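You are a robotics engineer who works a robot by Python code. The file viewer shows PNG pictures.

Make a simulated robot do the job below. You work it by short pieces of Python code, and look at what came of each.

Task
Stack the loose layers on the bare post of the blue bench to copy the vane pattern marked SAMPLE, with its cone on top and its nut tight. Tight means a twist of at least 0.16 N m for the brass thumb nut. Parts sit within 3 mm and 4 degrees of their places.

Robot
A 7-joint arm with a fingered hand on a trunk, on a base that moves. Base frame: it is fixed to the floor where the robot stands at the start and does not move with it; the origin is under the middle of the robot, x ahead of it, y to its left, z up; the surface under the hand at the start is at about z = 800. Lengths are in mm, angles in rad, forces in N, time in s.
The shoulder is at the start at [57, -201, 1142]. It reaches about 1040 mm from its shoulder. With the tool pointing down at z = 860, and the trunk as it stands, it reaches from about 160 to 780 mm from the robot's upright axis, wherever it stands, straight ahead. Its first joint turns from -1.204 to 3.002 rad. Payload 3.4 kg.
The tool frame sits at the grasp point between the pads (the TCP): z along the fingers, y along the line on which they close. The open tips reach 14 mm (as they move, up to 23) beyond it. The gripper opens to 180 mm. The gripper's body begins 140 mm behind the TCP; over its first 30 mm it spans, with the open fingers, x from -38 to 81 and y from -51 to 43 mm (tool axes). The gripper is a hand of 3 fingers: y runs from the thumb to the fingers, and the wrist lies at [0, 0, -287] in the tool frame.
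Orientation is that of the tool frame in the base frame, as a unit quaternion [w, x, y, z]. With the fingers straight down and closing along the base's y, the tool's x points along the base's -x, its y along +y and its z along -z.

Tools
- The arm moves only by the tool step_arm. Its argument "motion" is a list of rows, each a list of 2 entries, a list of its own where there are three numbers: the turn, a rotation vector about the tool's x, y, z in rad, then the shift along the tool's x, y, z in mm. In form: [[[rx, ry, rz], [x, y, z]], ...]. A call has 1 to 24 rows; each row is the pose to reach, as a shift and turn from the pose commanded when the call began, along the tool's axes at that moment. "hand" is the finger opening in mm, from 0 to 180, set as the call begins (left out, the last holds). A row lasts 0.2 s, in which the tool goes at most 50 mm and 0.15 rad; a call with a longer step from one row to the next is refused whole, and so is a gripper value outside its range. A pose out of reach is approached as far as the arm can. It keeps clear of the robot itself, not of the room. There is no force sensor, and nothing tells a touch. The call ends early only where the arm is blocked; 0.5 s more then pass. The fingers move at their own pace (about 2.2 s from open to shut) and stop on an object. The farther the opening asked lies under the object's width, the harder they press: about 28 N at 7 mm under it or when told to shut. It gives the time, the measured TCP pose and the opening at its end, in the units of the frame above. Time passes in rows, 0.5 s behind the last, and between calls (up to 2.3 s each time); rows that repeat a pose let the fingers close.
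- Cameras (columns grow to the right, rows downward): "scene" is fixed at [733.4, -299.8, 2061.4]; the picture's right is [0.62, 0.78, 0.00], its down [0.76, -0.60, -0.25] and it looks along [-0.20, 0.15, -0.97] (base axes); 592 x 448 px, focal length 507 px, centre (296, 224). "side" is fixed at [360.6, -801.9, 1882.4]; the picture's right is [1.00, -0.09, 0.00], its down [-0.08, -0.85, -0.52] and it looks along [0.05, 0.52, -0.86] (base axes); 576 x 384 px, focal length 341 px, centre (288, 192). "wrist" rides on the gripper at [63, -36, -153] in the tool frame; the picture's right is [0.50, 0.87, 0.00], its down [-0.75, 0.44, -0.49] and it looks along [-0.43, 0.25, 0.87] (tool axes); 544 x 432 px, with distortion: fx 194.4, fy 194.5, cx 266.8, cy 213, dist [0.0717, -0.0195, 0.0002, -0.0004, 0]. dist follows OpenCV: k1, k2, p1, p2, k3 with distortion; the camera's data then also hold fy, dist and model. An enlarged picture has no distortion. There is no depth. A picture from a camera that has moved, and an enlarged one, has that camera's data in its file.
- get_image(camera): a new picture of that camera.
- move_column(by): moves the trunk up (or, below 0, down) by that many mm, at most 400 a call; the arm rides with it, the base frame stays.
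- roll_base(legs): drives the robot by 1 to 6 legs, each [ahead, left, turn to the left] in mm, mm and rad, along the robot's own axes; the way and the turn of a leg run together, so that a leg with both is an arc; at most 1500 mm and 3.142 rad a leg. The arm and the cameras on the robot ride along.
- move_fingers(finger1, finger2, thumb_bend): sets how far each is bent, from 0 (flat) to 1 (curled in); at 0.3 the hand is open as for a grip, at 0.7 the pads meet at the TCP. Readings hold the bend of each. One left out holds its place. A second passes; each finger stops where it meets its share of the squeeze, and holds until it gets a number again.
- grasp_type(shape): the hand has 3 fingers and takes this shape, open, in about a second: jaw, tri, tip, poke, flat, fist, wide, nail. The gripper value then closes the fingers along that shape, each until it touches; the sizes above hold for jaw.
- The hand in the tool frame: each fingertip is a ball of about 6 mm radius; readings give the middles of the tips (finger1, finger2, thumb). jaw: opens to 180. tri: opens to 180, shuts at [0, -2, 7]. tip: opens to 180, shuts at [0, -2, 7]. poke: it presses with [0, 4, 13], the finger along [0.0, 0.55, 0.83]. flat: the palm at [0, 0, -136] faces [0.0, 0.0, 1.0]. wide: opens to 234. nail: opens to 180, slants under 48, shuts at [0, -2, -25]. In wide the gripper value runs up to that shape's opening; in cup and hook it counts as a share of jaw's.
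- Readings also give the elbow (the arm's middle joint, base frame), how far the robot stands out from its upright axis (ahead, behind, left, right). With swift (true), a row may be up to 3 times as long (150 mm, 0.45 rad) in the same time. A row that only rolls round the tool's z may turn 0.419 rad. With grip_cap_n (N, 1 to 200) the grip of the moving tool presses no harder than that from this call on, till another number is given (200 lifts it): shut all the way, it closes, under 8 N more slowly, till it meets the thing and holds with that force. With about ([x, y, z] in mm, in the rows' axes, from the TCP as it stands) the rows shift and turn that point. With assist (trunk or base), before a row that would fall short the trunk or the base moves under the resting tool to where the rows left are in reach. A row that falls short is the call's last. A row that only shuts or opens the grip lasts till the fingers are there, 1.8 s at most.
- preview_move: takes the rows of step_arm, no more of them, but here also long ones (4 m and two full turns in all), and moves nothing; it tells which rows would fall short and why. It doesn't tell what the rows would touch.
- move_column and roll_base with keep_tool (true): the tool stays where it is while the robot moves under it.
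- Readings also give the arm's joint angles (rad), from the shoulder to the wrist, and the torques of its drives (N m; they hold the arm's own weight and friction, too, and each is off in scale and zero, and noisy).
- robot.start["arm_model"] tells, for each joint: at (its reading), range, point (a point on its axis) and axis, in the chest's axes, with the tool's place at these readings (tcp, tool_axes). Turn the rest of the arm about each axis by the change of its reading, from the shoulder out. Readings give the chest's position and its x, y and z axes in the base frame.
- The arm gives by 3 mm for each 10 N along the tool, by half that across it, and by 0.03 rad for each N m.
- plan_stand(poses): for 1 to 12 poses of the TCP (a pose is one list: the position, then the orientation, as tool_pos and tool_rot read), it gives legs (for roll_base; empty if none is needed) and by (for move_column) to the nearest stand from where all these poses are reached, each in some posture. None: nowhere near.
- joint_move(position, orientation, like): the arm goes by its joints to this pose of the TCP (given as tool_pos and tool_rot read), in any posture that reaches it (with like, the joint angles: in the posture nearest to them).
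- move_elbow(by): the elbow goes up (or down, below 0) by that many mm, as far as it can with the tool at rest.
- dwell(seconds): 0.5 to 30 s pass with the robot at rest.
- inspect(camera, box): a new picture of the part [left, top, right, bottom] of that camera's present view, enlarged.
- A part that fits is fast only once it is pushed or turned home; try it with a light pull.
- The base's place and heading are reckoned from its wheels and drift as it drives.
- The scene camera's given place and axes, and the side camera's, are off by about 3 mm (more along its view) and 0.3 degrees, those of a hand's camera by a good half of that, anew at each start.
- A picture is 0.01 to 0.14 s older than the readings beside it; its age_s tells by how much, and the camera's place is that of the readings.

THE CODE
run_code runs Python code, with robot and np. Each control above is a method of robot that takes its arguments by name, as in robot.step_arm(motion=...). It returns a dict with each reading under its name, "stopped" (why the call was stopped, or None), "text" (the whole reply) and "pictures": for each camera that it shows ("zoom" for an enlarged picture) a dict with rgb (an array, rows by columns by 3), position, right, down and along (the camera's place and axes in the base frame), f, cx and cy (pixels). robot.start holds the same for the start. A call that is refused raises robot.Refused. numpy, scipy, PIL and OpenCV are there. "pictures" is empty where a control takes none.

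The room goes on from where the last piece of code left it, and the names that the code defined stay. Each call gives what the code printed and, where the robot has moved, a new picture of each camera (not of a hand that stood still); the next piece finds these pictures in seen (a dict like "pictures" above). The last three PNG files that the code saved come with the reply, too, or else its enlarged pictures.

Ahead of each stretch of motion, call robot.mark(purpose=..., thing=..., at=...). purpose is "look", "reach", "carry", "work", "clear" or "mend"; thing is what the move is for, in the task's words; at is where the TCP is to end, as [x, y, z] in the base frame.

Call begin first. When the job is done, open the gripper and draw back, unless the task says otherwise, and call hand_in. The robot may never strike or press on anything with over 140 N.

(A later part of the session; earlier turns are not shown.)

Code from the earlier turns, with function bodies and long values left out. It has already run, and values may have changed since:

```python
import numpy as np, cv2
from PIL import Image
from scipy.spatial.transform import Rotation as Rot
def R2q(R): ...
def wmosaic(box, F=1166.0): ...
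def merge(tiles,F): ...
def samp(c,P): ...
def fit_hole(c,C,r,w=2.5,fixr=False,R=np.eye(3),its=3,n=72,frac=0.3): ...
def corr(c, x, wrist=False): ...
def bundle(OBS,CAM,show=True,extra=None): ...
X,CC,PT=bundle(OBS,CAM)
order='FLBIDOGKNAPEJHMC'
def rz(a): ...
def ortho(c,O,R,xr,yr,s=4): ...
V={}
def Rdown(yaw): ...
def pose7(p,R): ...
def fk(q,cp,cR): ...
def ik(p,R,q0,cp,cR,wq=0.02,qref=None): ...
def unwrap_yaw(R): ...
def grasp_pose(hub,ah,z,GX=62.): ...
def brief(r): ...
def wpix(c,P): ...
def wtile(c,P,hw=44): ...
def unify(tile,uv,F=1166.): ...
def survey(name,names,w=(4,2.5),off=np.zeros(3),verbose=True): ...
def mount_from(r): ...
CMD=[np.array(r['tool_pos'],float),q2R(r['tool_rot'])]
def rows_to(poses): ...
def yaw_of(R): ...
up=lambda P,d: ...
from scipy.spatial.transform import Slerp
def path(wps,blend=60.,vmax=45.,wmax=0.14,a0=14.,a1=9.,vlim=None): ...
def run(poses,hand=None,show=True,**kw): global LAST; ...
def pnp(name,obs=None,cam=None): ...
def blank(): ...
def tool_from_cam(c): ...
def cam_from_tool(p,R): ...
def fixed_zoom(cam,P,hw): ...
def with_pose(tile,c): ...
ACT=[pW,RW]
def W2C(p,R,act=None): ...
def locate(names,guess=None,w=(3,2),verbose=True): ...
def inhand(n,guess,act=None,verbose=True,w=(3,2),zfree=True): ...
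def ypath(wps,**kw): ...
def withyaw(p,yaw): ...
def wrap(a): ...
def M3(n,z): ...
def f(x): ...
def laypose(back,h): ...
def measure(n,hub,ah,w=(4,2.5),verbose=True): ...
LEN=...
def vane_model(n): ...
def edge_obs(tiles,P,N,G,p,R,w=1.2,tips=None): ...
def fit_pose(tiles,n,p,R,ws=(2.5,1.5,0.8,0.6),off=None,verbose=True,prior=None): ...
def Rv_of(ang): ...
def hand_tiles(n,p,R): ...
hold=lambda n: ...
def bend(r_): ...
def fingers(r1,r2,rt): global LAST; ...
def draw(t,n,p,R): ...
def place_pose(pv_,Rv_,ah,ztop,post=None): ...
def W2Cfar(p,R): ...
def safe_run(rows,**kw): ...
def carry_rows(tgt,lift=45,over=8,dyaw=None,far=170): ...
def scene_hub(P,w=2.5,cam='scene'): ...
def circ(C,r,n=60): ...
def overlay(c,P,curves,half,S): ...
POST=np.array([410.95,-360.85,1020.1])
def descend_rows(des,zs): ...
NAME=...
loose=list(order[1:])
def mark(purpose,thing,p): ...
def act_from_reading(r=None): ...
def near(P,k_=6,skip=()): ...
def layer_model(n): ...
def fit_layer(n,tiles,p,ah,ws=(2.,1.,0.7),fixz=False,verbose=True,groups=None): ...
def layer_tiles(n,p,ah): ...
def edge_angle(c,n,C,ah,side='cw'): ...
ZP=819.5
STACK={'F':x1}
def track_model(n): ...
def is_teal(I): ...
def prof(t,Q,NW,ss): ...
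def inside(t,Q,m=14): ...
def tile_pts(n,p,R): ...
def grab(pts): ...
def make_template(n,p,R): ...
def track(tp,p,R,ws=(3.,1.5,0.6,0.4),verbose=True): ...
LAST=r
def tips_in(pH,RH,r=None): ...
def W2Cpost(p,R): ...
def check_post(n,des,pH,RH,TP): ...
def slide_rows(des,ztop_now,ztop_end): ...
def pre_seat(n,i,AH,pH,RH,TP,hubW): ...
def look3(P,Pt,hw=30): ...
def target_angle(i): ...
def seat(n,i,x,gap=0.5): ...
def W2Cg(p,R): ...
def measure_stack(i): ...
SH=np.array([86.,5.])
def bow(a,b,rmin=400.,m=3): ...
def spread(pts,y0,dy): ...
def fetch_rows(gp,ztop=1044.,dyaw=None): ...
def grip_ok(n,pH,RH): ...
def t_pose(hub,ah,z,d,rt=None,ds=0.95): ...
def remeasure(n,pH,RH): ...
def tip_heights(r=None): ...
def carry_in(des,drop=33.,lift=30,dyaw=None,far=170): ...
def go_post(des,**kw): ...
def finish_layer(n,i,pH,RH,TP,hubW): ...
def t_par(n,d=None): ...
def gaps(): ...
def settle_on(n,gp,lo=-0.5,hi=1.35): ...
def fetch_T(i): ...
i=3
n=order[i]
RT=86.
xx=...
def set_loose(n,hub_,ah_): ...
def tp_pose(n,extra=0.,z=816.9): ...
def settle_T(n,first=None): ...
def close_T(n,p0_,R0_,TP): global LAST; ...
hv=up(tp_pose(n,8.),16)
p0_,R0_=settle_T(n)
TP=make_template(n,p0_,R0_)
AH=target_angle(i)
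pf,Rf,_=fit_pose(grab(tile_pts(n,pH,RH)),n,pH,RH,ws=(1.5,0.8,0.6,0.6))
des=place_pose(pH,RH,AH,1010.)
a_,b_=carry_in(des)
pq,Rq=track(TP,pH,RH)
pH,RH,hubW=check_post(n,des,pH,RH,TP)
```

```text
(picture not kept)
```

```python
BIAS=np.zeros(3)
def scene_bias(hubW):
    global BIAS; BIAS=np.zeros(3)
    try:
        o,t=scene_hub(hubW)
        if o['inl']>0.7 and abs(o['r']-8.43)<0.15 and np.linalg.norm(o['C']-hubW)<1.6: BIAS=0.8*ACT[1].T@(o['C']-hubW)
    except Exception: pass
    print('   bias',BIAS)
def pre_seat(n,i,AH,pH,RH,TP,hubW):
    zt=ZP+10*(i+1)+11
    des=place_pose(pH+BIAS,RH,AH,zt)
    r=safe_run(slide_rows(des,hubW[2],zt))
    o=track(TP,pH,RH,ws=(2.5,1.,0.5,0.4))
    if o: pH,RH=o
    pr,Rr=act_from_reading()
    print('   by readings: hub',pr+Rr@pH,'angle %.2f'%np.degrees(yaw_of(Rr@RH)))
    pz=np.r_[POST[:2],zt]
    x=fit_layer(n,layer_tiles(n,pz,AH),pz,AH,ws=(2.,1.2,0.7))
    return pH,RH,x
scene_bias(hubW)
pH,RH,x=finish_layer(n,i,pH,RH,TP,hubW)
def release_T(n,x,pH,RH):
    global LAST
    mark('clear',NAME[n],[CMD[0][0],CMD[0][1],1058])
    r=robot.move_fingers(finger1=bend(34.5),finger2=bend(34.5)); LAST=r; brief(r)
    tips_in(pH,RH)
    look3(x[:3]+rz(x[3])@[60,0,0],pH+RH@[60,0,0],hw=36)
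release_T(n,x,pH,RH)
```

```text
bias [ 0.19 -0.41 -0.01]
t 157.5 stop None pos [363.7, -420.1, 877.5] yaw 140.23 z-axis [0.0169, 0.0173] w 85.8 tips [[20.9, 10.4, 10.2], [-20.5, 9.7, 9.6], [0.9, -88.6, 7.3]]
   q [1.588, 1.864, -1.854, 1.986, 1.464, -1.288, -0.738] tq [3.29, 1.19, 10.11, 1.58, -1.01, -0.03, 0.02] elbow [5.6, -369.5, 1263.6] chest [68.3, 201.6, 1273.4] base [58.5, 211.6, 0.003]
   rows 11 meas-cmd [-1.17  1.63  1.98] [-0.001, -0.002, 0.0028]
track I hub [ 0.16 72.13  7.38] ang -86.75 pitch 0.40 roll -0.58 inl 256 / 406 med 0.036
   by readings: hub [ 409.8  -360.77  873.36] angle -132.68
layer I hub [ 410.66 -360.69  872.29] angle -132.63 inl 276 / 401 bias -0.07
   seat: turn -0.37 dz -12.3
t 159.2 stop None pos [364.1, -420.1, 863.2] yaw 139.50 z-axis [0.0177, 0.0191] w 85.9 tips [[21.1, 9.6, 7.5], [-21.1, 10.3, 7.7], [0.9, -88.6, 7.3]]
   q [1.573, 1.854, -1.876, 1.976, 1.456, -1.251, -0.728] tq [3.07, 2.18, 9.67, 1.28, -0.95, -0.04, 0.01] elbow [10.5, -367.9, 1268.6] chest [68.4, 201.7, 1273.4] base [58.5, 211.5, 0.003]
   rows 5 meas-cmd [-0.64  1.47 -0.03] [0.0009, -0.0025, -0.0035]
layer I hub [ 410.59 -360.97  859.86] angle -133.23 inl 310 / 392 bias -0.06
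track I hub [ 0.36 72.32  7.78] ang -86.78 pitch 1.33 roll -0.16 inl 273 / 406 med 0.037
t 160.7 stop None pos [364.4, -420.4, 862.8] yaw 139.50 z-axis [0.0177, 0.0191] w 93.8 tips [[30.8, 16.7, 8.2], [-29.5, 16.9, 8.1], [-0.4, -87.7, 6.3]]
   q [1.573, 1.854, -1.876, 1.974, 1.456, -1.25, -0.728] tq [4.18, 1.57, 10.24, 1.56, -0.81, -0.01, 0.0] elbow [11.4, -367.1, 1263.3] chest [68.2, 201.5, 1273.4] base [58.5, 211.5, 0.003]
   tips in vane [[57.1, -27.5, -0.9], [53.5, 32.7, -1.4], [159.5, 9.6, -0.1]]
at 161 s; pictures: scene, wrist, side, c.png
```

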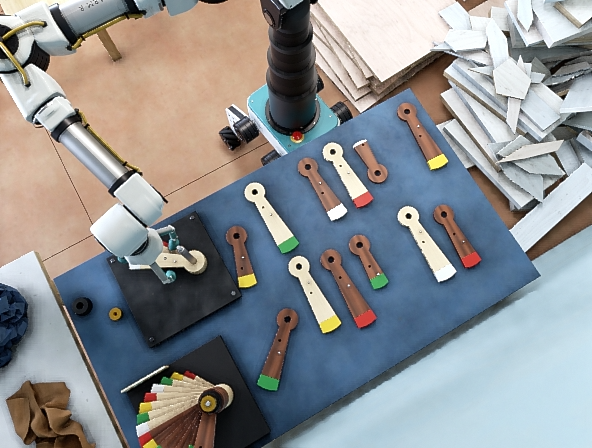

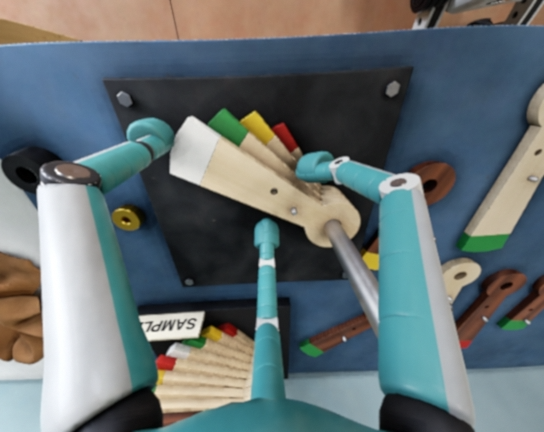

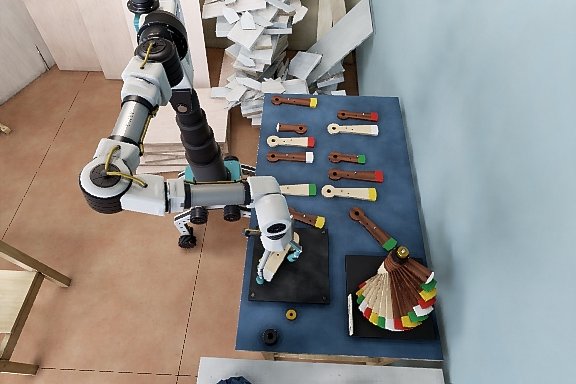

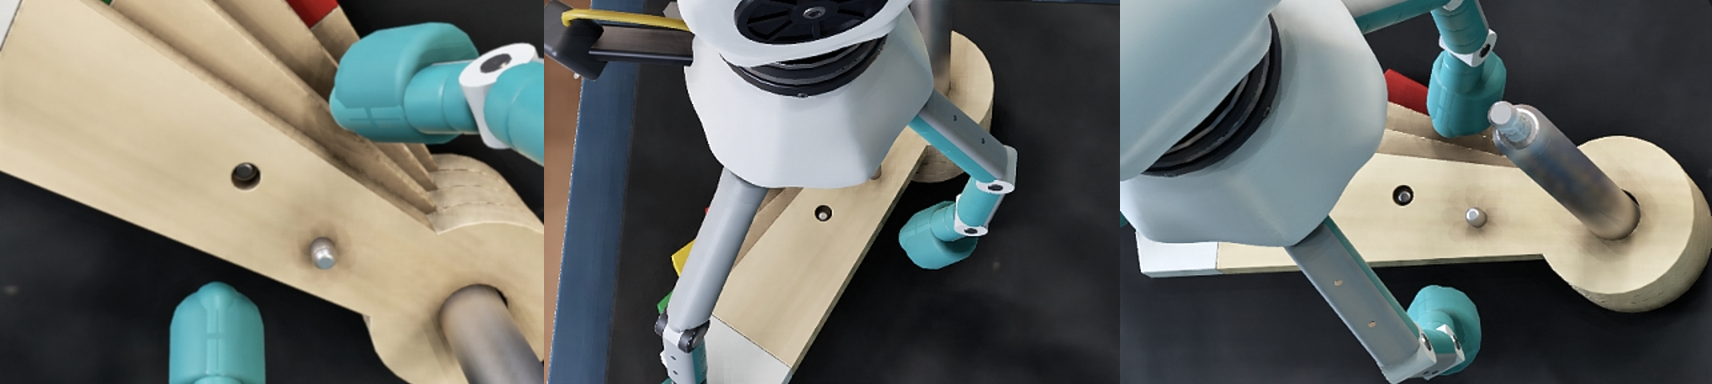

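```python
def fetch_rows(gp,ztop=1044.,dyaw=None,back=0.):
    for h in (26,40,60,80,100,130):
        tgt=W2Cg(*up(gp,h))
        p0=CMD[0]-back*np.r_[CMD[1][:2,1],0]; y0=yaw_of(CMD[1]); p1=tgt[0]; dy=wrap(yaw_of(tgt[1])-y0) if dyaw is None else dyaw
        d=p1[:2]-p0[:2]; L=np.linalg.norm(d); f=min(0.7,150/L)
        top=np.r_[p0[:2],ztop+14]; mid=np.r_[p0[:2]+d*f,ztop+8]; pre=p1+[0,0,22]
        v=mid[:2]-SH; mid[:2]=SH+v*max(1,410/np.linalg.norm(v))
        pts=np.array([top,mid]+bow(mid,pre)+[pre])
        wps=[(top,CMD[1].copy())]+spread(pts,y0,dy*0.97)+[tgt]
        keep=list(CMD); first=[]
        if back: CMD[0]=p0+[0,0,1.0]; first=[(CMD[0].copy(),CMD[1].copy())]
        rows=first+path(wps,blend=[24,70,70,70,70,17],vmax=49,wmax=0.148,a0=20,a1=12)
        CMD[0],CMD[1]=keep
        if len(rows)<=24: break
    return rows,h
def near(P,k_=6,skip=()): return ''.join(sorted([m for m in loose if m not in skip],key=lambda m:np.linalg.norm(PT[m+'hub'][:2]-P[:2]))[:k_+3])
def fetch_T(i,back=5.):
    n=order[i]; loose.remove(order[i-1]) if order[i-1] in loose else None
    gb=tp_pose(n,8.)
    rows,h=fetch_rows(gb,back=back); print(len(rows),h)
    mark('reach',NAME[n],W2Cg(*tp_pose(n))[0])
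    r=safe_run(rows)
    locate(near(gb[0],7),up(gb,h),w=(5,2.5))
    measure_stack(i-1)
    p0_,R0_=settle_T(n)
    TP=make_template(n,p0_,R0_)
    pH,RH=close_T(n,p0_,R0_,TP); grip_ok(n,pH,RH)
    return TP,pH,RH
i=4; n=order[i]
TP,pH,RH=fetch_T(i); blank()
```

```text
23 26
t 166.5 stop None pos [474.4, 78.5, 840.7] yaw -98.35 z-axis [-0.0013, 0.0015] w 94.3 tips [[31.5, 18.2, 6.7], [-31.0, 17.9, 8.2], [0.1, -86.8, 7.4]]
   q [1.408, 0.848, -1.838, 2.313, 1.199, -1.365, -1.475] tq [17.13, 2.82, 8.61, 3.8, -1.04, -0.09, 0.01] elbow [358.8, -257.5, 1216.6] chest [70.2, 205.1, 1273.1] base [58.5, 211.5, 0.003]
   rows 23 meas-cmd [-0.24  1.69  0.  ] [0.0009, -0.0032, -0.002]
locate w45 ['Chub', 'Chole', 'Dhub', 'Dhole', 'Ehub', 'Ehole', 'Ahub', 'Ahole', 'Jhub'] rms px 0.15 
   tool [472.81  81.56 842.08] yaw -97.94 z [-0.0016, 0.0017] vs guess [-0.33  0.41 -0.82] [0.0011, -0.0029, -0.0002]
layer I hub [ 411.09 -360.68  859.42] angle -133.30 inl 511 / 527 bias -0.05
   off sample: -0.30 deg, z -0.08
t 168.1 stop None pos [467.7, 77.6, 814.3] yaw -98.28 z-axis [-0.0013, 0.0015] w 94.4 tips [[31.5, 18.2, 6.7], [-31.0, 17.9, 8.2], [-0.1, -87.9, 6.8]]
   q [1.358, 0.841, -1.864, 2.3, 1.129, -1.34, -1.461] tq [16.88, 3.17, 8.3, 4.25, -1.0, -0.13, 0.02] elbow [355.0, -255.8, 1199.6] chest [70.2, 205.2, 1273.1] base [58.5, 211.5, 0.003]
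   rows 6 meas-cmd [ 0.65  0.1  -0.92] [0.0019, -0.0061, -0.0009]
locate w46 ['Chub', 'Ehub', 'Ehole', 'Khub', 'Ahub', 'Ahole'] rms px 0.23 
   tool [465.32  81.79 816.88] yaw -97.95 z [-0.0004, 0.0016] vs guess [ 0.11 -0.46 -0.02] [0.001, -0.0041, -0.0003]
   gaps [0.69 0.78 0.67]
measure D [381.7   93.91 811.68] ah -11.61 rh 43.99 8.408894521801113 1.0 3.3338503230316743 1.0
flat [-0.43 84.48  5.25] -86.3389139603445
   tips in vane [[68.2, -27.6, -1.5], [64.5, 34.8, -2.9], [172.1, 10.7, -1.7]]
t 169.3 stop None pos [466.6, 77.5, 817.1] yaw -98.44 z-axis [-0.0013, 0.0015] w 85.8 tips [[21.1, 11.0, 7.9], [-21.2, 10.0, 9.2], [-0.1, -87.9, 6.8]]
   q [1.36, 0.843, -1.862, 2.299, 1.134, -1.342, -1.463] tq [16.45, 2.5, 7.75, 3.58, -0.59, -0.01, -0.05] elbow [355.0, -255.8, 1199.6] chest [69.9, 205.3, 1273.1] base [58.4, 211.5, 0.003]
track D hub [ 0.07 82.31  6.39] ang -86.47 pitch 0.15 roll 0.09 inl 377 / 431 med 0.013
   tips in vane [[72.5, -16.6, -1.7], [70.9, 25.7, -3.0], [169.9, 10.6, -0.8]]
   thumb to end 4.2 ok
at 169 s; pictures: scene, wrist, side, c.png
```

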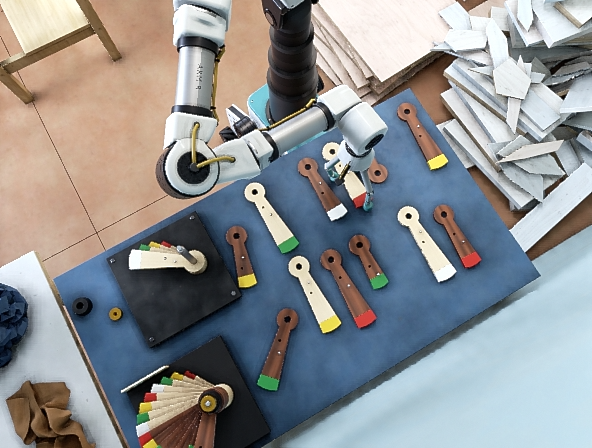

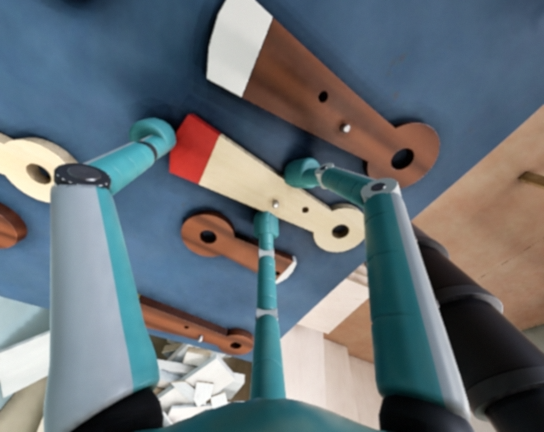

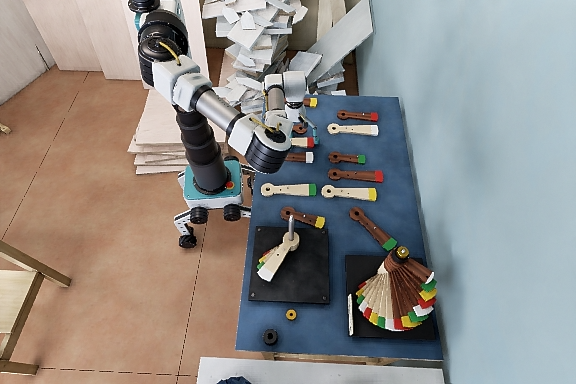

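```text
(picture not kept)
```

```python
def lift_carry(n,i,TP,pH,RH,chk):
    AH=target_angle(i)
    mark('carry',NAME[n],W2Cpost(*place_pose(pH,RH,AH,ZP+10*(i+1)))[0])
    r=safe_run([(CMD[0]+[0,0,z_],CMD[1].copy()) for z_ in (4,13,21,25)])
    pH,RH=track(TP,pH,RH); tips_in(pH,RH)
    assert chk(n,pH,RH)
    des=place_pose(pH,RH,AH,1010.)
    r=go_post(des)
    pH,RH,hubW=check_post(n,des,pH,RH,TP); tips_in(pH,RH); scene_bias(hubW)
    return pH,RH,hubW
def grip_ok(n,pH,RH):
    t=[RH.T@(np.array(tp)-pH) for tp in LAST['fingertips']]
    dth=np.linalg.norm(t[2][:2])-LEN[n]
    ok=dth<5.9 and all(v[2]<-0.2 for v in t) and abs(RH[2,0])<0.035 and abs(RH[2,1])<0.05
    print('   thumb to end %.1f'%dth,'ok' if ok else 'NOT OK'); return ok
pH,RH,hubW=lift_carry(n,i,TP,pH,RH,grip_ok); blank()
```

```text
t 170.6 stop None pos [465.1, 78.3, 839.4] yaw -98.44 z-axis [-0.0045, -0.0039] w 86.0 tips [[21.1, 11.0, 7.9], [-21.0, 10.4, 9.2], [-0.3, -87.4, 7.0]]
   q [1.396, 0.85, -1.834, 2.33, 1.192, -1.379, -1.459] tq [18.02, 1.94, 9.06, 3.44, -0.91, -0.19, -0.06] elbow [356.9, -257.1, 1212.4] chest [70.3, 205.2, 1273.1] base [58.5, 211.5, 0.003]
   rows 4 meas-cmd [-1.95  0.8  -0.82] [-0.0035, -0.0029, -0.0037]
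track D hub [ 0.08 82.91  7.28] ang -86.47 pitch 0.56 roll 0.11 inl 354 / 431 med 0.014
   tips in vane [[73.1, -16.5, -1.4], [71.1, 25.5, -2.6], [170.0, 10.9, -1.4]]
   thumb to end 4.3 ok
   carry rows 18 +4
t 176.1 stop None pos [365.4, -435.0, 1015.3] yaw 147.12 z-axis [0.008, 0.006] w 85.9 tips [[21.1, 11.0, 7.9], [-21.0, 10.4, 9.2], [-0.3, -87.4, 7.0]]
   q [1.688, 1.885, -1.55, 1.988, 1.59, -1.674, -0.892] tq [3.92, -0.63, 10.57, 0.87, -0.95, -0.13, -0.02] elbow [-0.6, -366.2, 1264.2] chest [69.2, 202.7, 1273.7] base [58.5, 211.5, 0.003]
   rows 22 meas-cmd [-0.86  0.34  1.12] [-0.0008, -0.0007, -0.0001]
locate w47 ['Hhub', 'Ghub', 'Ghole', 'Phub', 'Phole', 'Ehub', 'Ehole', 'Mhub', 'Mhole', 'Khub', 'Khole'] rms px 0.12 
   tool [ 365.7  -429.81 1016.1 ] yaw 147.51 z [0.0105, 0.0079] vs guess [-0.76  1.09 -0.38] [0.0011, -0.0033, -0.0004]
track D hub [ 0.1  82.75  7.14] ang -86.51 pitch 0.57 roll 0.15 inl 258 / 431 med 0.028
   hub W [ 410.13 -359.9  1009.99] minus post [-0.82  0.95] angle -125.97 tilt [-0.15 -0.09]
   scene [-0.6  0.9] 8.45 1.0
   tips in vane [[72.9, -16.6, -1.5], [70.9, 25.5, -2.7], [169.8, 10.7, -1.5]]
   bias [-0.17  0.06  0.  ]
at 176 s; pictures: scene, wrist, side, c.png
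```

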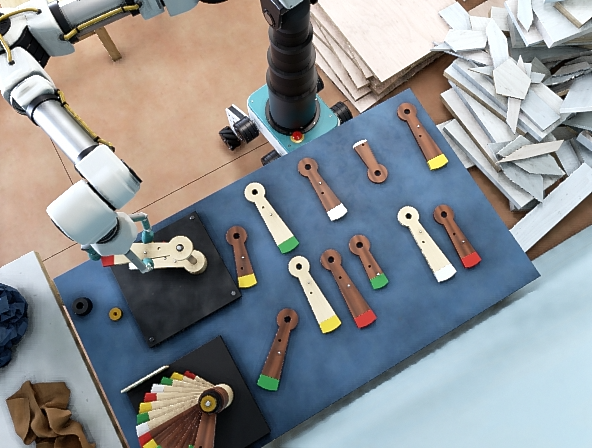

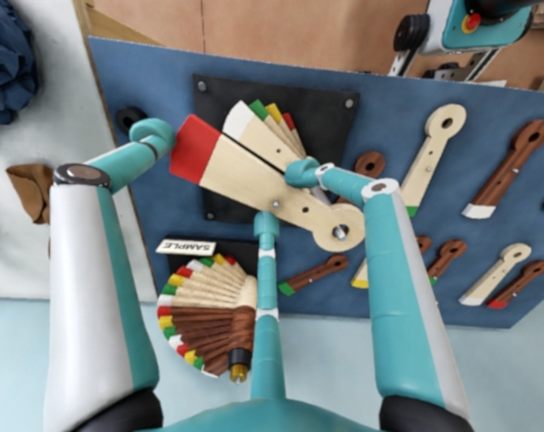

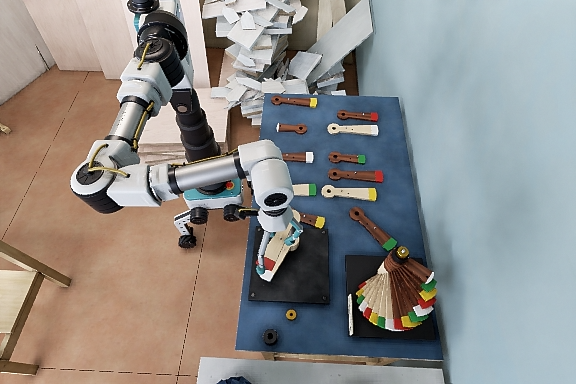

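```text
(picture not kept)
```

```python
pH,RH,x=finish_layer(n,i,pH,RH,TP,hubW)
release_T(n,x,pH,RH)
```

```text
t 178.7 stop None pos [366.6, -435.3, 885.2] yaw 147.23 z-axis [0.005, 0.0027] w 85.9 tips [[21.1, 11.0, 7.9], [-19.9, 11.2, 8.6], [-0.3, -87.4, 7.0]]
   q [1.522, 1.845, -1.777, 1.948, 1.482, -1.304, -0.883] tq [3.88, 1.97, 10.13, 2.02, -0.77, 0.37, 0.05] elbow [12.6, -369.4, 1271.7] chest [69.0, 202.4, 1273.7] base [58.4, 211.5, 0.003]
   rows 11 meas-cmd [-0.29  0.92  0.29] [-0.0026, -0.0002, 0.0023]
track D hub [ 0.83 82.62  6.41] ang -86.86 pitch 0.17 roll -0.00 inl 241 / 431 med 0.029
   by readings: hub [ 410.54 -361.7   880.69] angle -125.57
layer D hub [ 411.59 -361.1   880.93] angle -125.61 inl 240 / 334 bias -0.08
   seat: turn -0.39 dz -10.9
t 180.1 stop None pos [365.8, -434.0, 875.1] yaw 146.76 z-axis [0.0031, 0.0033] w 85.9 tips [[21.1, 11.0, 7.9], [-20.8, 11.5, 9.1], [-0.3, -87.4, 7.0]]
   q [1.508, 1.841, -1.796, 1.944, 1.475, -1.272, -0.873] tq [3.46, 2.59, 9.95, 0.65, -0.96, -0.06, -0.04] elbow [16.6, -370.6, 1272.9] chest [69.3, 202.6, 1273.7] base [58.5, 211.6, 0.003]
   rows 5 meas-cmd [-0.1   1.72  1.12] [-0.002, 0.0017, 0.0008]
layer D hub [ 410.88 -361.06  869.62] angle -126.27 inl 237 / 340 bias -0.08
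track D hub [ 0.56 82.92  7.02] ang -86.76 pitch 0.29 roll -0.39 inl 264 / 431 med 0.036
t 181.5 stop None pos [365.2, -435.5, 873.3] yaw 146.76 z-axis [0.0031, 0.0033] w 92.3 tips [[29.1, 15.2, 9.4], [-31.4, 17.0, 9.3], [0.7, -88.0, 7.4]]
   q [1.541, 1.843, -1.82, 1.943, 1.47, -1.283, -0.876] tq [3.7, 2.07, 10.34, 1.37, -0.89, -0.08, 0.04] elbow [11.8, -366.2, 1272.8] chest [68.4, 202.0, 1274.0] base [58.5, 211.5, 0.003]
   tips in vane [[68.9, -24.5, -3.2], [63.7, 35.8, -3.1], [170.4, 9.5, -1.5]]
at 182 s; pictures: scene, wrist, side, c.png
```

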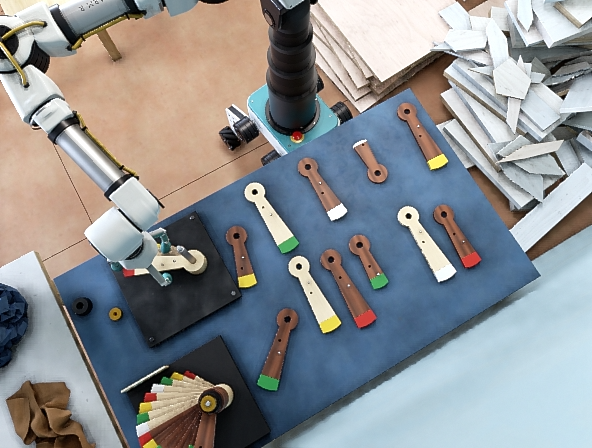

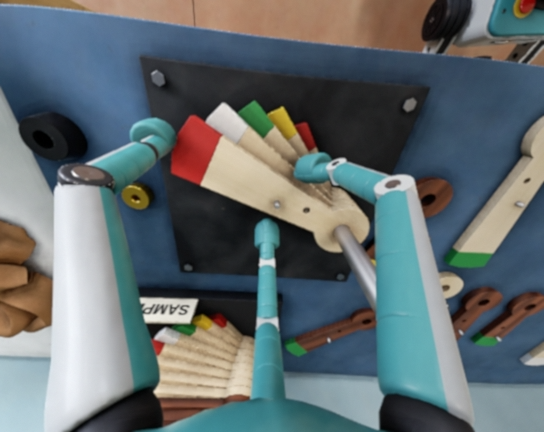

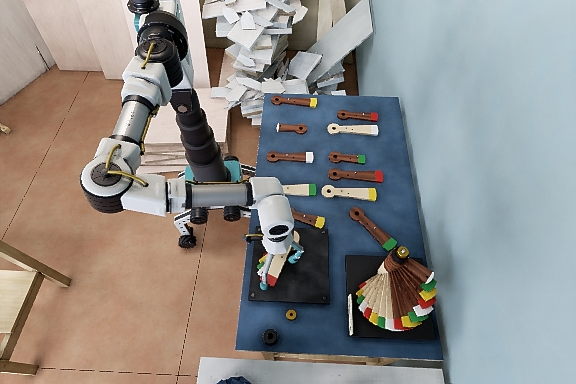

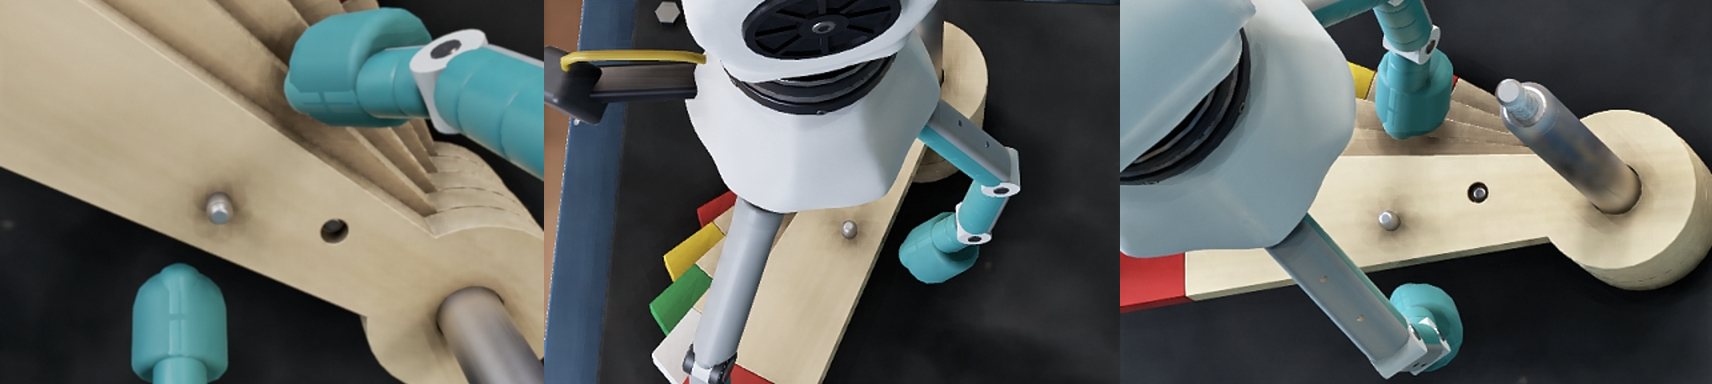

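```python
def tp_pose(n,extra=0.,z=816.85):
    d=LEN[n]+4.5-(RT+1.3)-1.8+extra
    return t_pose(V[n]['hub'],V[n]['ah'],z,d,rt=88,ds=0.65)
i=5; n=order[i]
TP,pH,RH=fetch_T(i); blank()
```

```text
21 26
t 186.2 stop None pos [666.6, -187.3, 840.3] yaw -100.23 z-axis [-0.0087, -0.0021] w 94.2 tips [[30.5, 17.5, 7.0], [-30.4, 18.0, 8.6], [-0.3, -87.9, 7.8]]
   q [1.44, 0.965, -1.726, 1.539, 1.487, -1.297, -2.367] tq [20.99, 3.67, 9.85, 1.33, -1.03, 0.0, 0.01] elbow [328.6, -290.6, 1235.0] chest [70.4, 204.1, 1275.7] base [58.5, 211.5, 0.003]
   rows 21 meas-cmd [-0.06 -0.74 -0.35] [-0.0034, 0.0014, -0.0017]
locate w48 ['Phub', 'Ohub', 'Ohole', 'Nhub', 'Nhole', 'Mhole', 'Hhub', 'Hhole', 'Khub', 'Khole', 'Ghub', 'Ghole', 'Ehole', 'Chub', 'Jhub'] rms px 0.15 
   tool [ 666.43 -181.41  842.4 ] yaw -99.95 z [-0.0081, -0.0009] vs guess [ 0.22  0.04 -0.45] [-0.0022, 0.0009, -0.0022]
layer D hub [ 411.5  -361.11  869.45] angle -126.43 inl 513 / 516 bias -0.05
   off sample: -0.43 deg, z -0.05
t 188.0 stop None pos [658.5, -184.2, 814.4] yaw -100.30 z-axis [-0.0087, -0.0021] w 94.7 tips [[30.5, 17.5, 7.0], [-31.1, 17.8, 6.6], [0.4, -87.9, 8.4]]
   q [1.395, 0.969, -1.731, 1.548, 1.457, -1.253, -2.351] tq [20.43, 4.18, 9.58, 1.41, -0.98, -0.18, 0.02] elbow [326.6, -288.1, 1224.9] chest [70.2, 204.1, 1275.7] base [58.5, 211.5, 0.003]
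   rows 6 meas-cmd [-0.05  1.03 -0.4 ] [-0.0056, 0.0023, -0.0052]
locate w49 ['Phub', 'Nhub', 'Nhole', 'Mhub', 'Mhole', 'Hhole', 'Ghub', 'Ghole', 'Khub', 'Khole', 'Ehole', 'Chole'] rms px 0.14 
   tool [ 658.02 -179.77  816.59] yaw -100.04 z [-0.0061, -0.0004] vs guess [-0.31  0.31 -0.26] [-0.0017, -0.0012, -0.0037]
   gaps [ 0.59  0.5  -0.08]
measure O [ 566.58 -164.41  811.68] ah -13.19 rh 71.95 8.428074992973436 1.0 3.3444126037101234 1.0
flat [ 0.82 92.69  5.46] -86.85274015293378
   tips in vane [[76.7, -25.5, -1.9], [73.0, 36.0, -1.6], [180.3, 10.3, -4.0]]
t 189.1 stop None pos [657.8, -185.1, 817.1] yaw -100.39 z-axis [-0.0113, 0.001] w 85.9 tips [[22.2, 9.8, 8.9], [-22.3, 10.0, 8.6], [0.3, -89.2, 6.4]]
   q [1.396, 0.967, -1.73, 1.545, 1.463, -1.257, -2.354] tq [19.9, 3.31, 9.2, 0.63, -0.94, 0.03, -0.05] elbow [323.4, -287.9, 1223.2] chest [70.6, 204.3, 1275.4] base [58.4, 211.5, 0.003]
track O hub [ 0.64 90.02  7.08] ang -85.67 pitch 2.79 roll -1.83 inl 139 / 403 med 0.064
   tips in vane [[81.4, -15.6, -5.3], [77.9, 28.7, -6.2], [178.5, 13.6, -8.4]]
   thumb to end 5.0 NOT OK
at 189 s; pictures: scene, wrist, side, c.png
```

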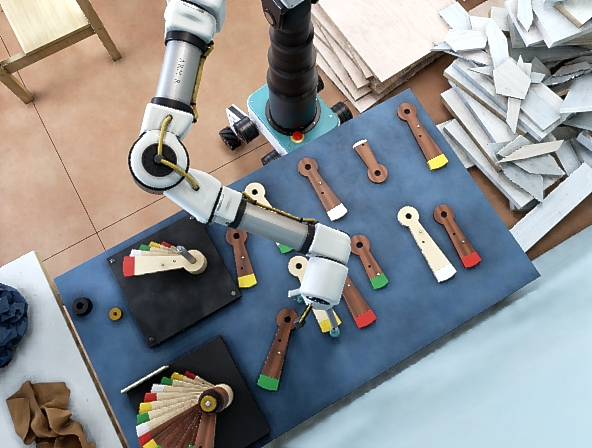

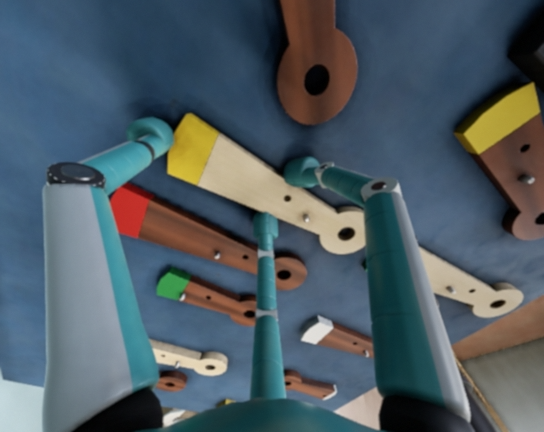

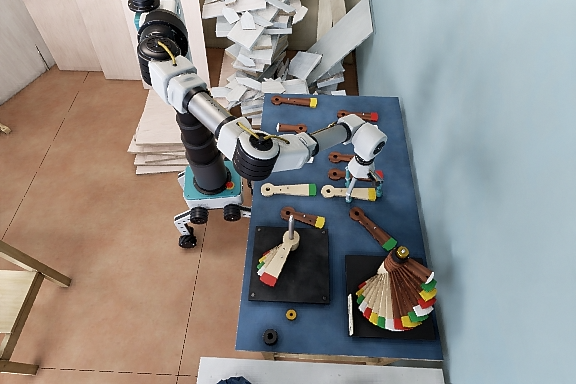

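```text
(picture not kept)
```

```python
def track_best(TP,p,R,shifts=((0,0,0),),**kw):
    global _inl
    best=None
    for s_ in shifts:
        o=track(TP,p+np.array(s_),R,**kw)
        if o is None: continue
        if best is None or TRK['inl']>best[0]: best=(TRK['inl'],o)
        if TRK['inl']>0.75*len(TP['T']): break
    return best[1]
import inspect as _i
TRK={}
_track=track
def track(tp,p,R,ws=(3.,1.5,0.6,0.4),verbose=True):
    import io,contextlib,re
    b=io.StringIO()
    with contextlib.redirect_stdout(b): o=_track(tp,p,R,ws=ws)
    s_=b.getvalue(); m=re.search(r'inl (\d+)',s_); TRK['inl']=int(m.group(1)) if m else 0
    if verbose: print(s_,end='')
    return o
pH,RH=track_best(TP,TP['p'],TP['R'],shifts=((0,-2.4,1.0),(0,-1.5,0.5),(0,-3.2,1.2)),ws=(2.,1.2,0.6,0.4)); tips_in(pH,RH); grip_ok(n,pH,RH); blank()
```

```text
track O hub [ 0.62 89.57  6.8 ] ang -86.89 pitch 0.67 roll -0.13 inl 338 / 403 med 0.017
   tips in vane [[80.8, -17.2, -3.0], [78.2, 27.2, -2.8], [178.5, 10.0, -1.7]]
   thumb to end 4.8 ok
at 189 s; pictures: c.png
```

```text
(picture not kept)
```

```python
pH,RH,hubW=lift_carry(n,i,TP,pH,RH,grip_ok); blank()
```

```text
t 190.4 stop None pos [658.8, -185.6, 839.1] yaw -100.39 z-axis [-0.0044, -0.001] w 86.0 tips [[22.2, 9.8, 8.9], [-20.9, 10.3, 8.9], [0.0, -89.3, 6.5]]
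   q [1.424, 0.988, -1.71, 1.578, 1.47, -1.299, -2.347] tq [21.58, 3.74, 10.37, 1.1, -0.89, -0.18, -0.04] elbow [321.2, -296.5, 1233.0] chest [71.1, 203.8, 1275.4] base [58.5, 211.5, 0.003]
   rows 4 meas-cmd [ 0.25 -0.37 -0.7 ] [-0.0046, -0.0021, -0.0067]
track O hub [ 0.66 89.92  7.27] ang -86.90 pitch 0.74 roll -0.12 inl 324 / 403 med 0.020
   tips in vane [[81.1, -17.2, -2.6], [78.3, 25.8, -2.7], [178.9, 10.3, -1.5]]
   thumb to end 5.2 ok
   carry rows 17 +4
t 195.2 stop None pos [371.8, -445.1, 1014.6] yaw 153.65 z-axis [0.0027, 0.0117] w 85.9 tips [[22.2, 9.8, 8.9], [-20.9, 10.3, 8.9], [0.0, -88.3, 7.0]]
   q [1.644, 1.859, -1.525, 1.932, 1.595, -1.663, -1.035] tq [4.42, -0.54, 10.67, 1.12, -1.07, -0.19, 0.03] elbow [9.9, -369.8, 1271.9] chest [68.5, 203.2, 1275.4] base [58.5, 211.5, 0.003]
   rows 21 meas-cmd [-0.18  1.48  0.79] [-0.0006, 0.0017, -0.0007]
locate w50 ['Ghub', 'Ghole', 'Phub', 'Phole', 'Ehub', 'Ehole', 'Mhub', 'Khub'] rms px 0.14 
   tool [ 371.87 -441.86 1016.41] yaw 154.07 z [0.0035, 0.0104] vs guess [-0.37  0.24  0.3 ] [-0.0019, 0.0009, -0.0006]
track O hub [ 0.72 89.72  7.07] ang -86.95 pitch 0.68 roll -0.01 inl 226 / 403 med 0.032
   hub W [ 410.48 -360.79 1010.31] minus post [-0.47  0.06] angle -118.98 tilt [0.12 0.01]
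   scene [-0.14 -0.03] 8.47 0.9722222222222222
   tips in vane [[80.9, -17.2, -2.8], [78.1, 25.8, -2.8], [177.7, 10.2, -2.0]]
   bias [-0.27  0.05  0.  ]
at 195 s; pictures: scene, wrist, side, c.png
```

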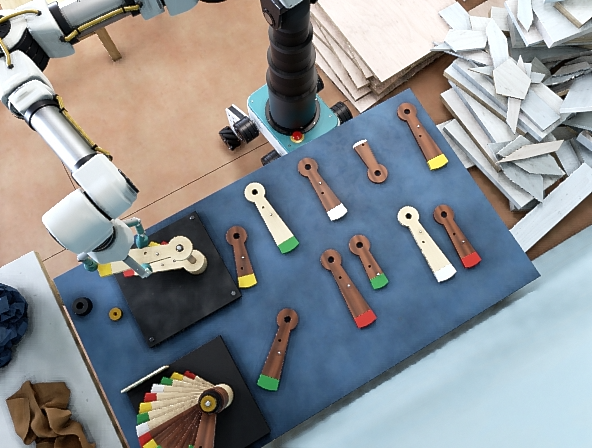

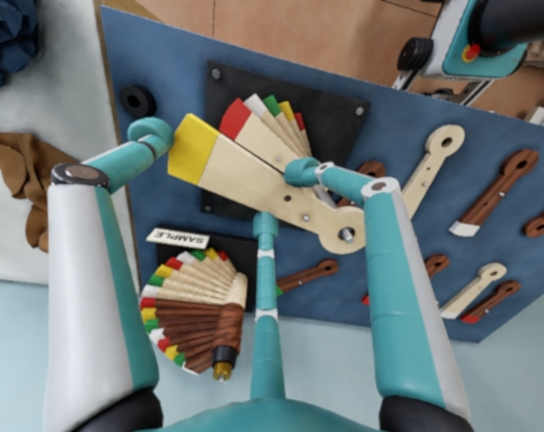

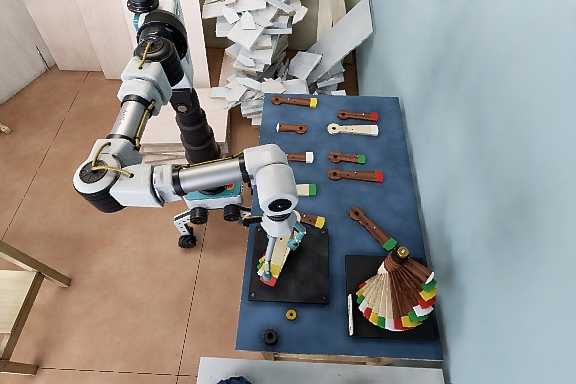

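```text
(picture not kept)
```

```python
pH,RH,x=finish_layer(n,i,pH,RH,TP,hubW)
release_T(n,x,pH,RH)
```

```text
t 197.9 stop None pos [371.5, -447.3, 894.2] yaw 153.65 z-axis [0.0062, 0.0088] w 85.9 tips [[22.2, 9.8, 8.9], [-20.9, 10.3, 8.9], [0.0, -88.3, 7.0]]
   q [1.494, 1.833, -1.733, 1.906, 1.51, -1.312, -1.031] tq [3.87, 3.05, 10.1, 0.72, -1.03, -0.04, -0.03] elbow [16.4, -370.9, 1277.4] chest [68.7, 203.2, 1275.4] base [58.5, 211.5, 0.003]
   rows 11 meas-cmd [-0.64 -0.74  0.3 ] [-0.0035, 0.0004, -0.0004]
track O hub [ 0.58 89.81  7.24] ang -86.91 pitch 0.65 roll -0.34 inl 196 / 403 med 0.034
   by readings: hub [ 410.7  -362.88  889.41] angle -119.10
layer O hub [ 411.2  -361.68  889.79] angle -119.15 inl 241 / 333 bias -0.11
   seat: turn 0.15 dz -9.8
t 199.1 stop None pos [371.1, -445.7, 884.8] yaw 153.65 z-axis [0.0062, 0.0088] w 86.0 tips [[22.2, 9.8, 8.9], [-20.9, 10.3, 8.9], [0.6, -88.6, 7.1]]
   q [1.482, 1.827, -1.749, 1.904, 1.504, -1.285, -1.026] tq [4.16, 2.41, 9.97, 1.25, -0.71, 0.19, -0.04] elbow [17.7, -369.1, 1277.0] chest [68.6, 203.0, 1275.4] base [58.5, 211.5, 0.003]
   rows 5 meas-cmd [-1.06  0.3   0.69] [-0.0035, 0.0004, -0.003]
layer O hub [ 411.12 -360.77  880.63] angle -119.08 inl 226 / 329 bias -0.09
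track O hub [ 0.62 89.53  6.95] ang -86.94 pitch 0.47 roll -0.52 inl 192 / 403 med 0.040
t 200.5 stop None pos [370.9, -446.1, 884.4] yaw 153.65 z-axis [0.0057, 0.0069] w 93.5 tips [[32.1, 15.9, 9.3], [-30.9, 16.4, 9.3], [0.7, -88.4, 8.3]]
   q [1.482, 1.827, -1.749, 1.906, 1.501, -1.286, -1.026] tq [5.01, 2.06, 10.65, 2.76, -0.19, 0.37, 0.04] elbow [20.7, -371.0, 1276.7] chest [67.9, 201.3, 1275.6] base [58.4, 211.5, 0.003]
   tips in vane [[75.5, -27.5, -2.8], [71.6, 35.4, -3.1], [177.9, 9.5, -3.1]]
at 201 s; pictures: scene, wrist, side, c.png
```

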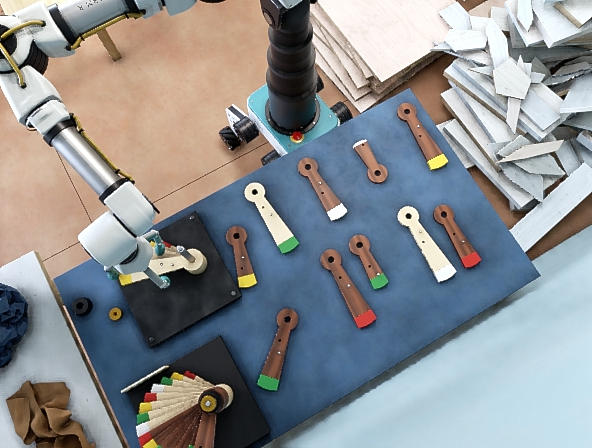

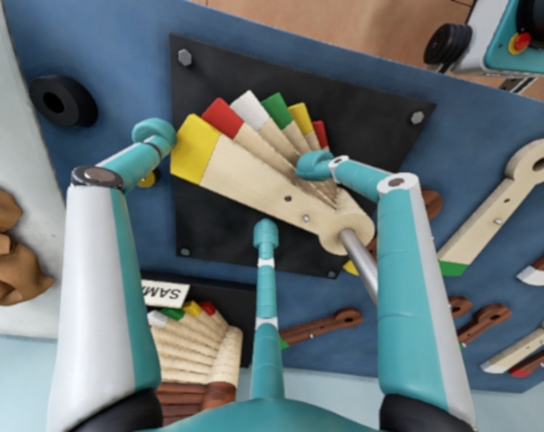

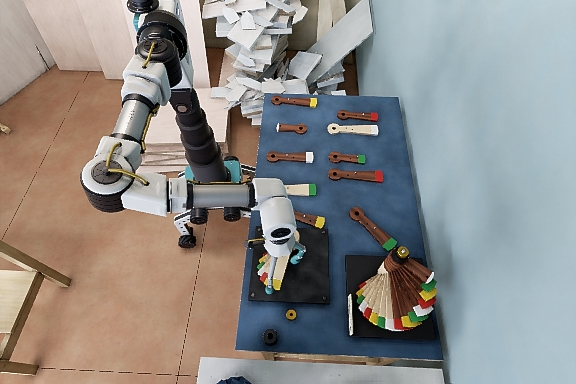

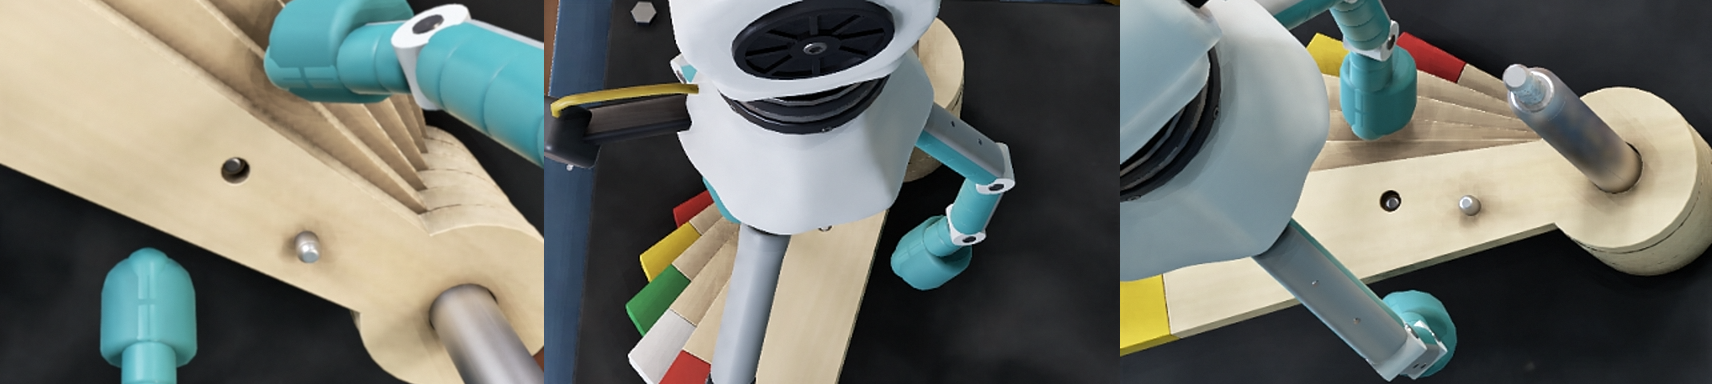

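```python
import inspect as _ins
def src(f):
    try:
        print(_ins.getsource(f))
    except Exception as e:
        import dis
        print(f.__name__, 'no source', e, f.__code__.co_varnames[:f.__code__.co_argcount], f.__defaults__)
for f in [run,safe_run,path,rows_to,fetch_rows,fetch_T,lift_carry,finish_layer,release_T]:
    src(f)
print(CMD, ACT, loose, STACK)
print(LAST['text'])
```

```text
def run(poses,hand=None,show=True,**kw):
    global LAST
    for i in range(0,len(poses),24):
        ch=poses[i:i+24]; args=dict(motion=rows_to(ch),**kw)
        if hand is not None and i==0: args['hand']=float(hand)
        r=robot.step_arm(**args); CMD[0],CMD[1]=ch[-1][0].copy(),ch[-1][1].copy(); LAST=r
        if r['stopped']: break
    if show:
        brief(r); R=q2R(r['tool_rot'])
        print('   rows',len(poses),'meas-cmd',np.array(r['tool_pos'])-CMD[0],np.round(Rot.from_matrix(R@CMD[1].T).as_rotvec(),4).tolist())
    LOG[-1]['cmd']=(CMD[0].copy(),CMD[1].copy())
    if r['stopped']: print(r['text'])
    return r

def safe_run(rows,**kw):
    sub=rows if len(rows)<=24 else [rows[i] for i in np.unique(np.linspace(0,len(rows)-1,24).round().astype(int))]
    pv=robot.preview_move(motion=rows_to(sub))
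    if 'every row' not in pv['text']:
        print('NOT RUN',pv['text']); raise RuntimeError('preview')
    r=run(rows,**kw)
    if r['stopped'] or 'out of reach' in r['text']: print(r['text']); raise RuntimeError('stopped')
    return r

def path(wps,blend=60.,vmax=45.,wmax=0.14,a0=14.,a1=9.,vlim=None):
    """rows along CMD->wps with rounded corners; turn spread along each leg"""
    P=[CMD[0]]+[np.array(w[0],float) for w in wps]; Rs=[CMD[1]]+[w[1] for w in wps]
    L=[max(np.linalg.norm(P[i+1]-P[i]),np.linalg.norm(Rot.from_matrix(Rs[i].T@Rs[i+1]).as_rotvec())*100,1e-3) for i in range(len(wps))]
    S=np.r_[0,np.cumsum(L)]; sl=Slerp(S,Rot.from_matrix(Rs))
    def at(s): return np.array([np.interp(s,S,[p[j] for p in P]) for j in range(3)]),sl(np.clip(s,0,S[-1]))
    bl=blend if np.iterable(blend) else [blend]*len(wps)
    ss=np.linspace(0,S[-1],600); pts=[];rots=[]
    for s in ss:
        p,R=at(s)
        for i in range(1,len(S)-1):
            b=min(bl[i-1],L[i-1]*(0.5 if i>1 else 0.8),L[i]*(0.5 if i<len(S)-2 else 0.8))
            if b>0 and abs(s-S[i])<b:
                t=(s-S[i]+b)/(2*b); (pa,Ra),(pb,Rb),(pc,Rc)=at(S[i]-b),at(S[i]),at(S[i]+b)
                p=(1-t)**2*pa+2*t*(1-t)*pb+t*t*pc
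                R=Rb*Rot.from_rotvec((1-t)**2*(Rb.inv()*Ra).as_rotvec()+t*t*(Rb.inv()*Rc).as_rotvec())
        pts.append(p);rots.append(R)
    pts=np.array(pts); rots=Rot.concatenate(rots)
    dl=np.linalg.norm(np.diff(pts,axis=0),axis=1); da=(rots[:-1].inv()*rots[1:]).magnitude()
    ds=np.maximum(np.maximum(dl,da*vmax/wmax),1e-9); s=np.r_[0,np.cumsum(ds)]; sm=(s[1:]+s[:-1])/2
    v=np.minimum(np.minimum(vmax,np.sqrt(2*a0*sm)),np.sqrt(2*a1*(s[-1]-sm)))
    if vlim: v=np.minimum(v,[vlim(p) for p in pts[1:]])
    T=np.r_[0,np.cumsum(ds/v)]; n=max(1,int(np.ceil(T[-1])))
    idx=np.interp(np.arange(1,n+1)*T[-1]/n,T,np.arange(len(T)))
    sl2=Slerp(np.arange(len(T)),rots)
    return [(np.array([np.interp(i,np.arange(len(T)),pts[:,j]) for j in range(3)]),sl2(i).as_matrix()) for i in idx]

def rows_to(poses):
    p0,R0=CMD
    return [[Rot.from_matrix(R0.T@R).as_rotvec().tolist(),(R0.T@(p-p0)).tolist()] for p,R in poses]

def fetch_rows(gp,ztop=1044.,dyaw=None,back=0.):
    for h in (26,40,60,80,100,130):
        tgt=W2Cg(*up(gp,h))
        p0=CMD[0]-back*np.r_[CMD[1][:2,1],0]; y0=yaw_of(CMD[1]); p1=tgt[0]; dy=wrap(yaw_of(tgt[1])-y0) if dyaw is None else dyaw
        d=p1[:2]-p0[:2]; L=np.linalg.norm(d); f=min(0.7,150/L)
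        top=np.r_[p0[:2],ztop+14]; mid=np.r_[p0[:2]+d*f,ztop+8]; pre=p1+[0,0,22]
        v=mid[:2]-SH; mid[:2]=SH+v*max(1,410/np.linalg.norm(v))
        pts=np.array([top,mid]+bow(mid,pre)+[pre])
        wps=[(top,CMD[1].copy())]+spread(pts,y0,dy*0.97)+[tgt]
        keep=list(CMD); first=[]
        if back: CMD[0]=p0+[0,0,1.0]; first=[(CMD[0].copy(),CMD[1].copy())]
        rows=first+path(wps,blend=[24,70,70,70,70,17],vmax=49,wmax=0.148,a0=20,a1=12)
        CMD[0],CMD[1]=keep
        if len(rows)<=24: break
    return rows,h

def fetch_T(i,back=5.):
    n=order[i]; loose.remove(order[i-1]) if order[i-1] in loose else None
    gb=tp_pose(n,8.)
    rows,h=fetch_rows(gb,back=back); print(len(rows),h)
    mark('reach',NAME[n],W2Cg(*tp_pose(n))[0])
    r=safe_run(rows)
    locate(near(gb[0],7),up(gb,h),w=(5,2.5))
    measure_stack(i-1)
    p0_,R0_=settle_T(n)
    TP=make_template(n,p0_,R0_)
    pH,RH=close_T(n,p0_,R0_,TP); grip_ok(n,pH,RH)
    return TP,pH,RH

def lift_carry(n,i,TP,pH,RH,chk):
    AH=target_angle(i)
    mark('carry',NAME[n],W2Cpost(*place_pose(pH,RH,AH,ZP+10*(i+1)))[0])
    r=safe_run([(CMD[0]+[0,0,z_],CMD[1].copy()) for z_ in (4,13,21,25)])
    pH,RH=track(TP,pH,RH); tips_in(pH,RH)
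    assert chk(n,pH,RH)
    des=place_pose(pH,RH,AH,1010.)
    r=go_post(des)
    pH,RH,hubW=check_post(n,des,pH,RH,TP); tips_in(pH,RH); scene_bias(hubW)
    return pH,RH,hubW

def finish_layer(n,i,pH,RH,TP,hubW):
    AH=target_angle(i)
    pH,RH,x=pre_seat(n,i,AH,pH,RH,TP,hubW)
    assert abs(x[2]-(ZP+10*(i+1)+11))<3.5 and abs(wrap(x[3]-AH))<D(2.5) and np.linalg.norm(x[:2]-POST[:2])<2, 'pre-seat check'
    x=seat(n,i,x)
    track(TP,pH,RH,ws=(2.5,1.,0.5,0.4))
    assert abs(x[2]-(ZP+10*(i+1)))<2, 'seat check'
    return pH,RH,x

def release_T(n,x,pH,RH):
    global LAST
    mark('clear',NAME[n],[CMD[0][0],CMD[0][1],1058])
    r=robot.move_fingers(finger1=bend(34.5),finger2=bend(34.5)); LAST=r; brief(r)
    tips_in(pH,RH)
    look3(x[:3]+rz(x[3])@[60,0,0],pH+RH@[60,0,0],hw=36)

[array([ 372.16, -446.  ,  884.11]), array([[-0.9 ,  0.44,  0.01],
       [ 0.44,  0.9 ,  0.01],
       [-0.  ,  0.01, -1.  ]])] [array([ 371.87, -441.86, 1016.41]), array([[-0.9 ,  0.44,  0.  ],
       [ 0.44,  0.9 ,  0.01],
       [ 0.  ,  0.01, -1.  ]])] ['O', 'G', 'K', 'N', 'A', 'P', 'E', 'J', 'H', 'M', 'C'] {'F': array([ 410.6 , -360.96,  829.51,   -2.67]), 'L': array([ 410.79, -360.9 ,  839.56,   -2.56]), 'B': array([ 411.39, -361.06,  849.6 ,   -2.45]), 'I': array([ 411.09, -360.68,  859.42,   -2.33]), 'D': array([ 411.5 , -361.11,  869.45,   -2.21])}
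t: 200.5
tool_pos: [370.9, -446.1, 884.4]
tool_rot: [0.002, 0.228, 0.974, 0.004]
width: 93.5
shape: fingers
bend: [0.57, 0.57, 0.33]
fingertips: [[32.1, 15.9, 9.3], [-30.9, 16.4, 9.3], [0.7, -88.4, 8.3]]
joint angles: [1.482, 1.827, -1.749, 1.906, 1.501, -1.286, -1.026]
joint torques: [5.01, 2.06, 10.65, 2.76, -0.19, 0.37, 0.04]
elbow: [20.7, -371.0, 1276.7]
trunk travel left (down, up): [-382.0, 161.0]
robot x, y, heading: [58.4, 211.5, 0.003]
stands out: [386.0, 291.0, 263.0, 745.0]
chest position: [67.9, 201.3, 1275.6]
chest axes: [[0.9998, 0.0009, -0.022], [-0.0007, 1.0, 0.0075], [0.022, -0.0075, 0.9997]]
at 201 s; pictures: none, as the robot has not moved
```

```python
a=robot.get_image(camera='scene')['pictures']['scene']['rgb']; b=robot.get_image(camera='side')['pictures']['side']['rgb']; c=robot.get_image(camera='wrist')['pictures']['wrist']['rgb']
Image.fromarray(a).resize((1184,896),Image.LANCZOS).save('a.png'); Image.fromarray(b).resize((1152,768),Image.LANCZOS).save('b.png'); Image.fromarray(c).resize((1088,864),Image.LANCZOS).save('c.png')
```

```text
at 201 s; pictures: a.png, b.png, c.png
```

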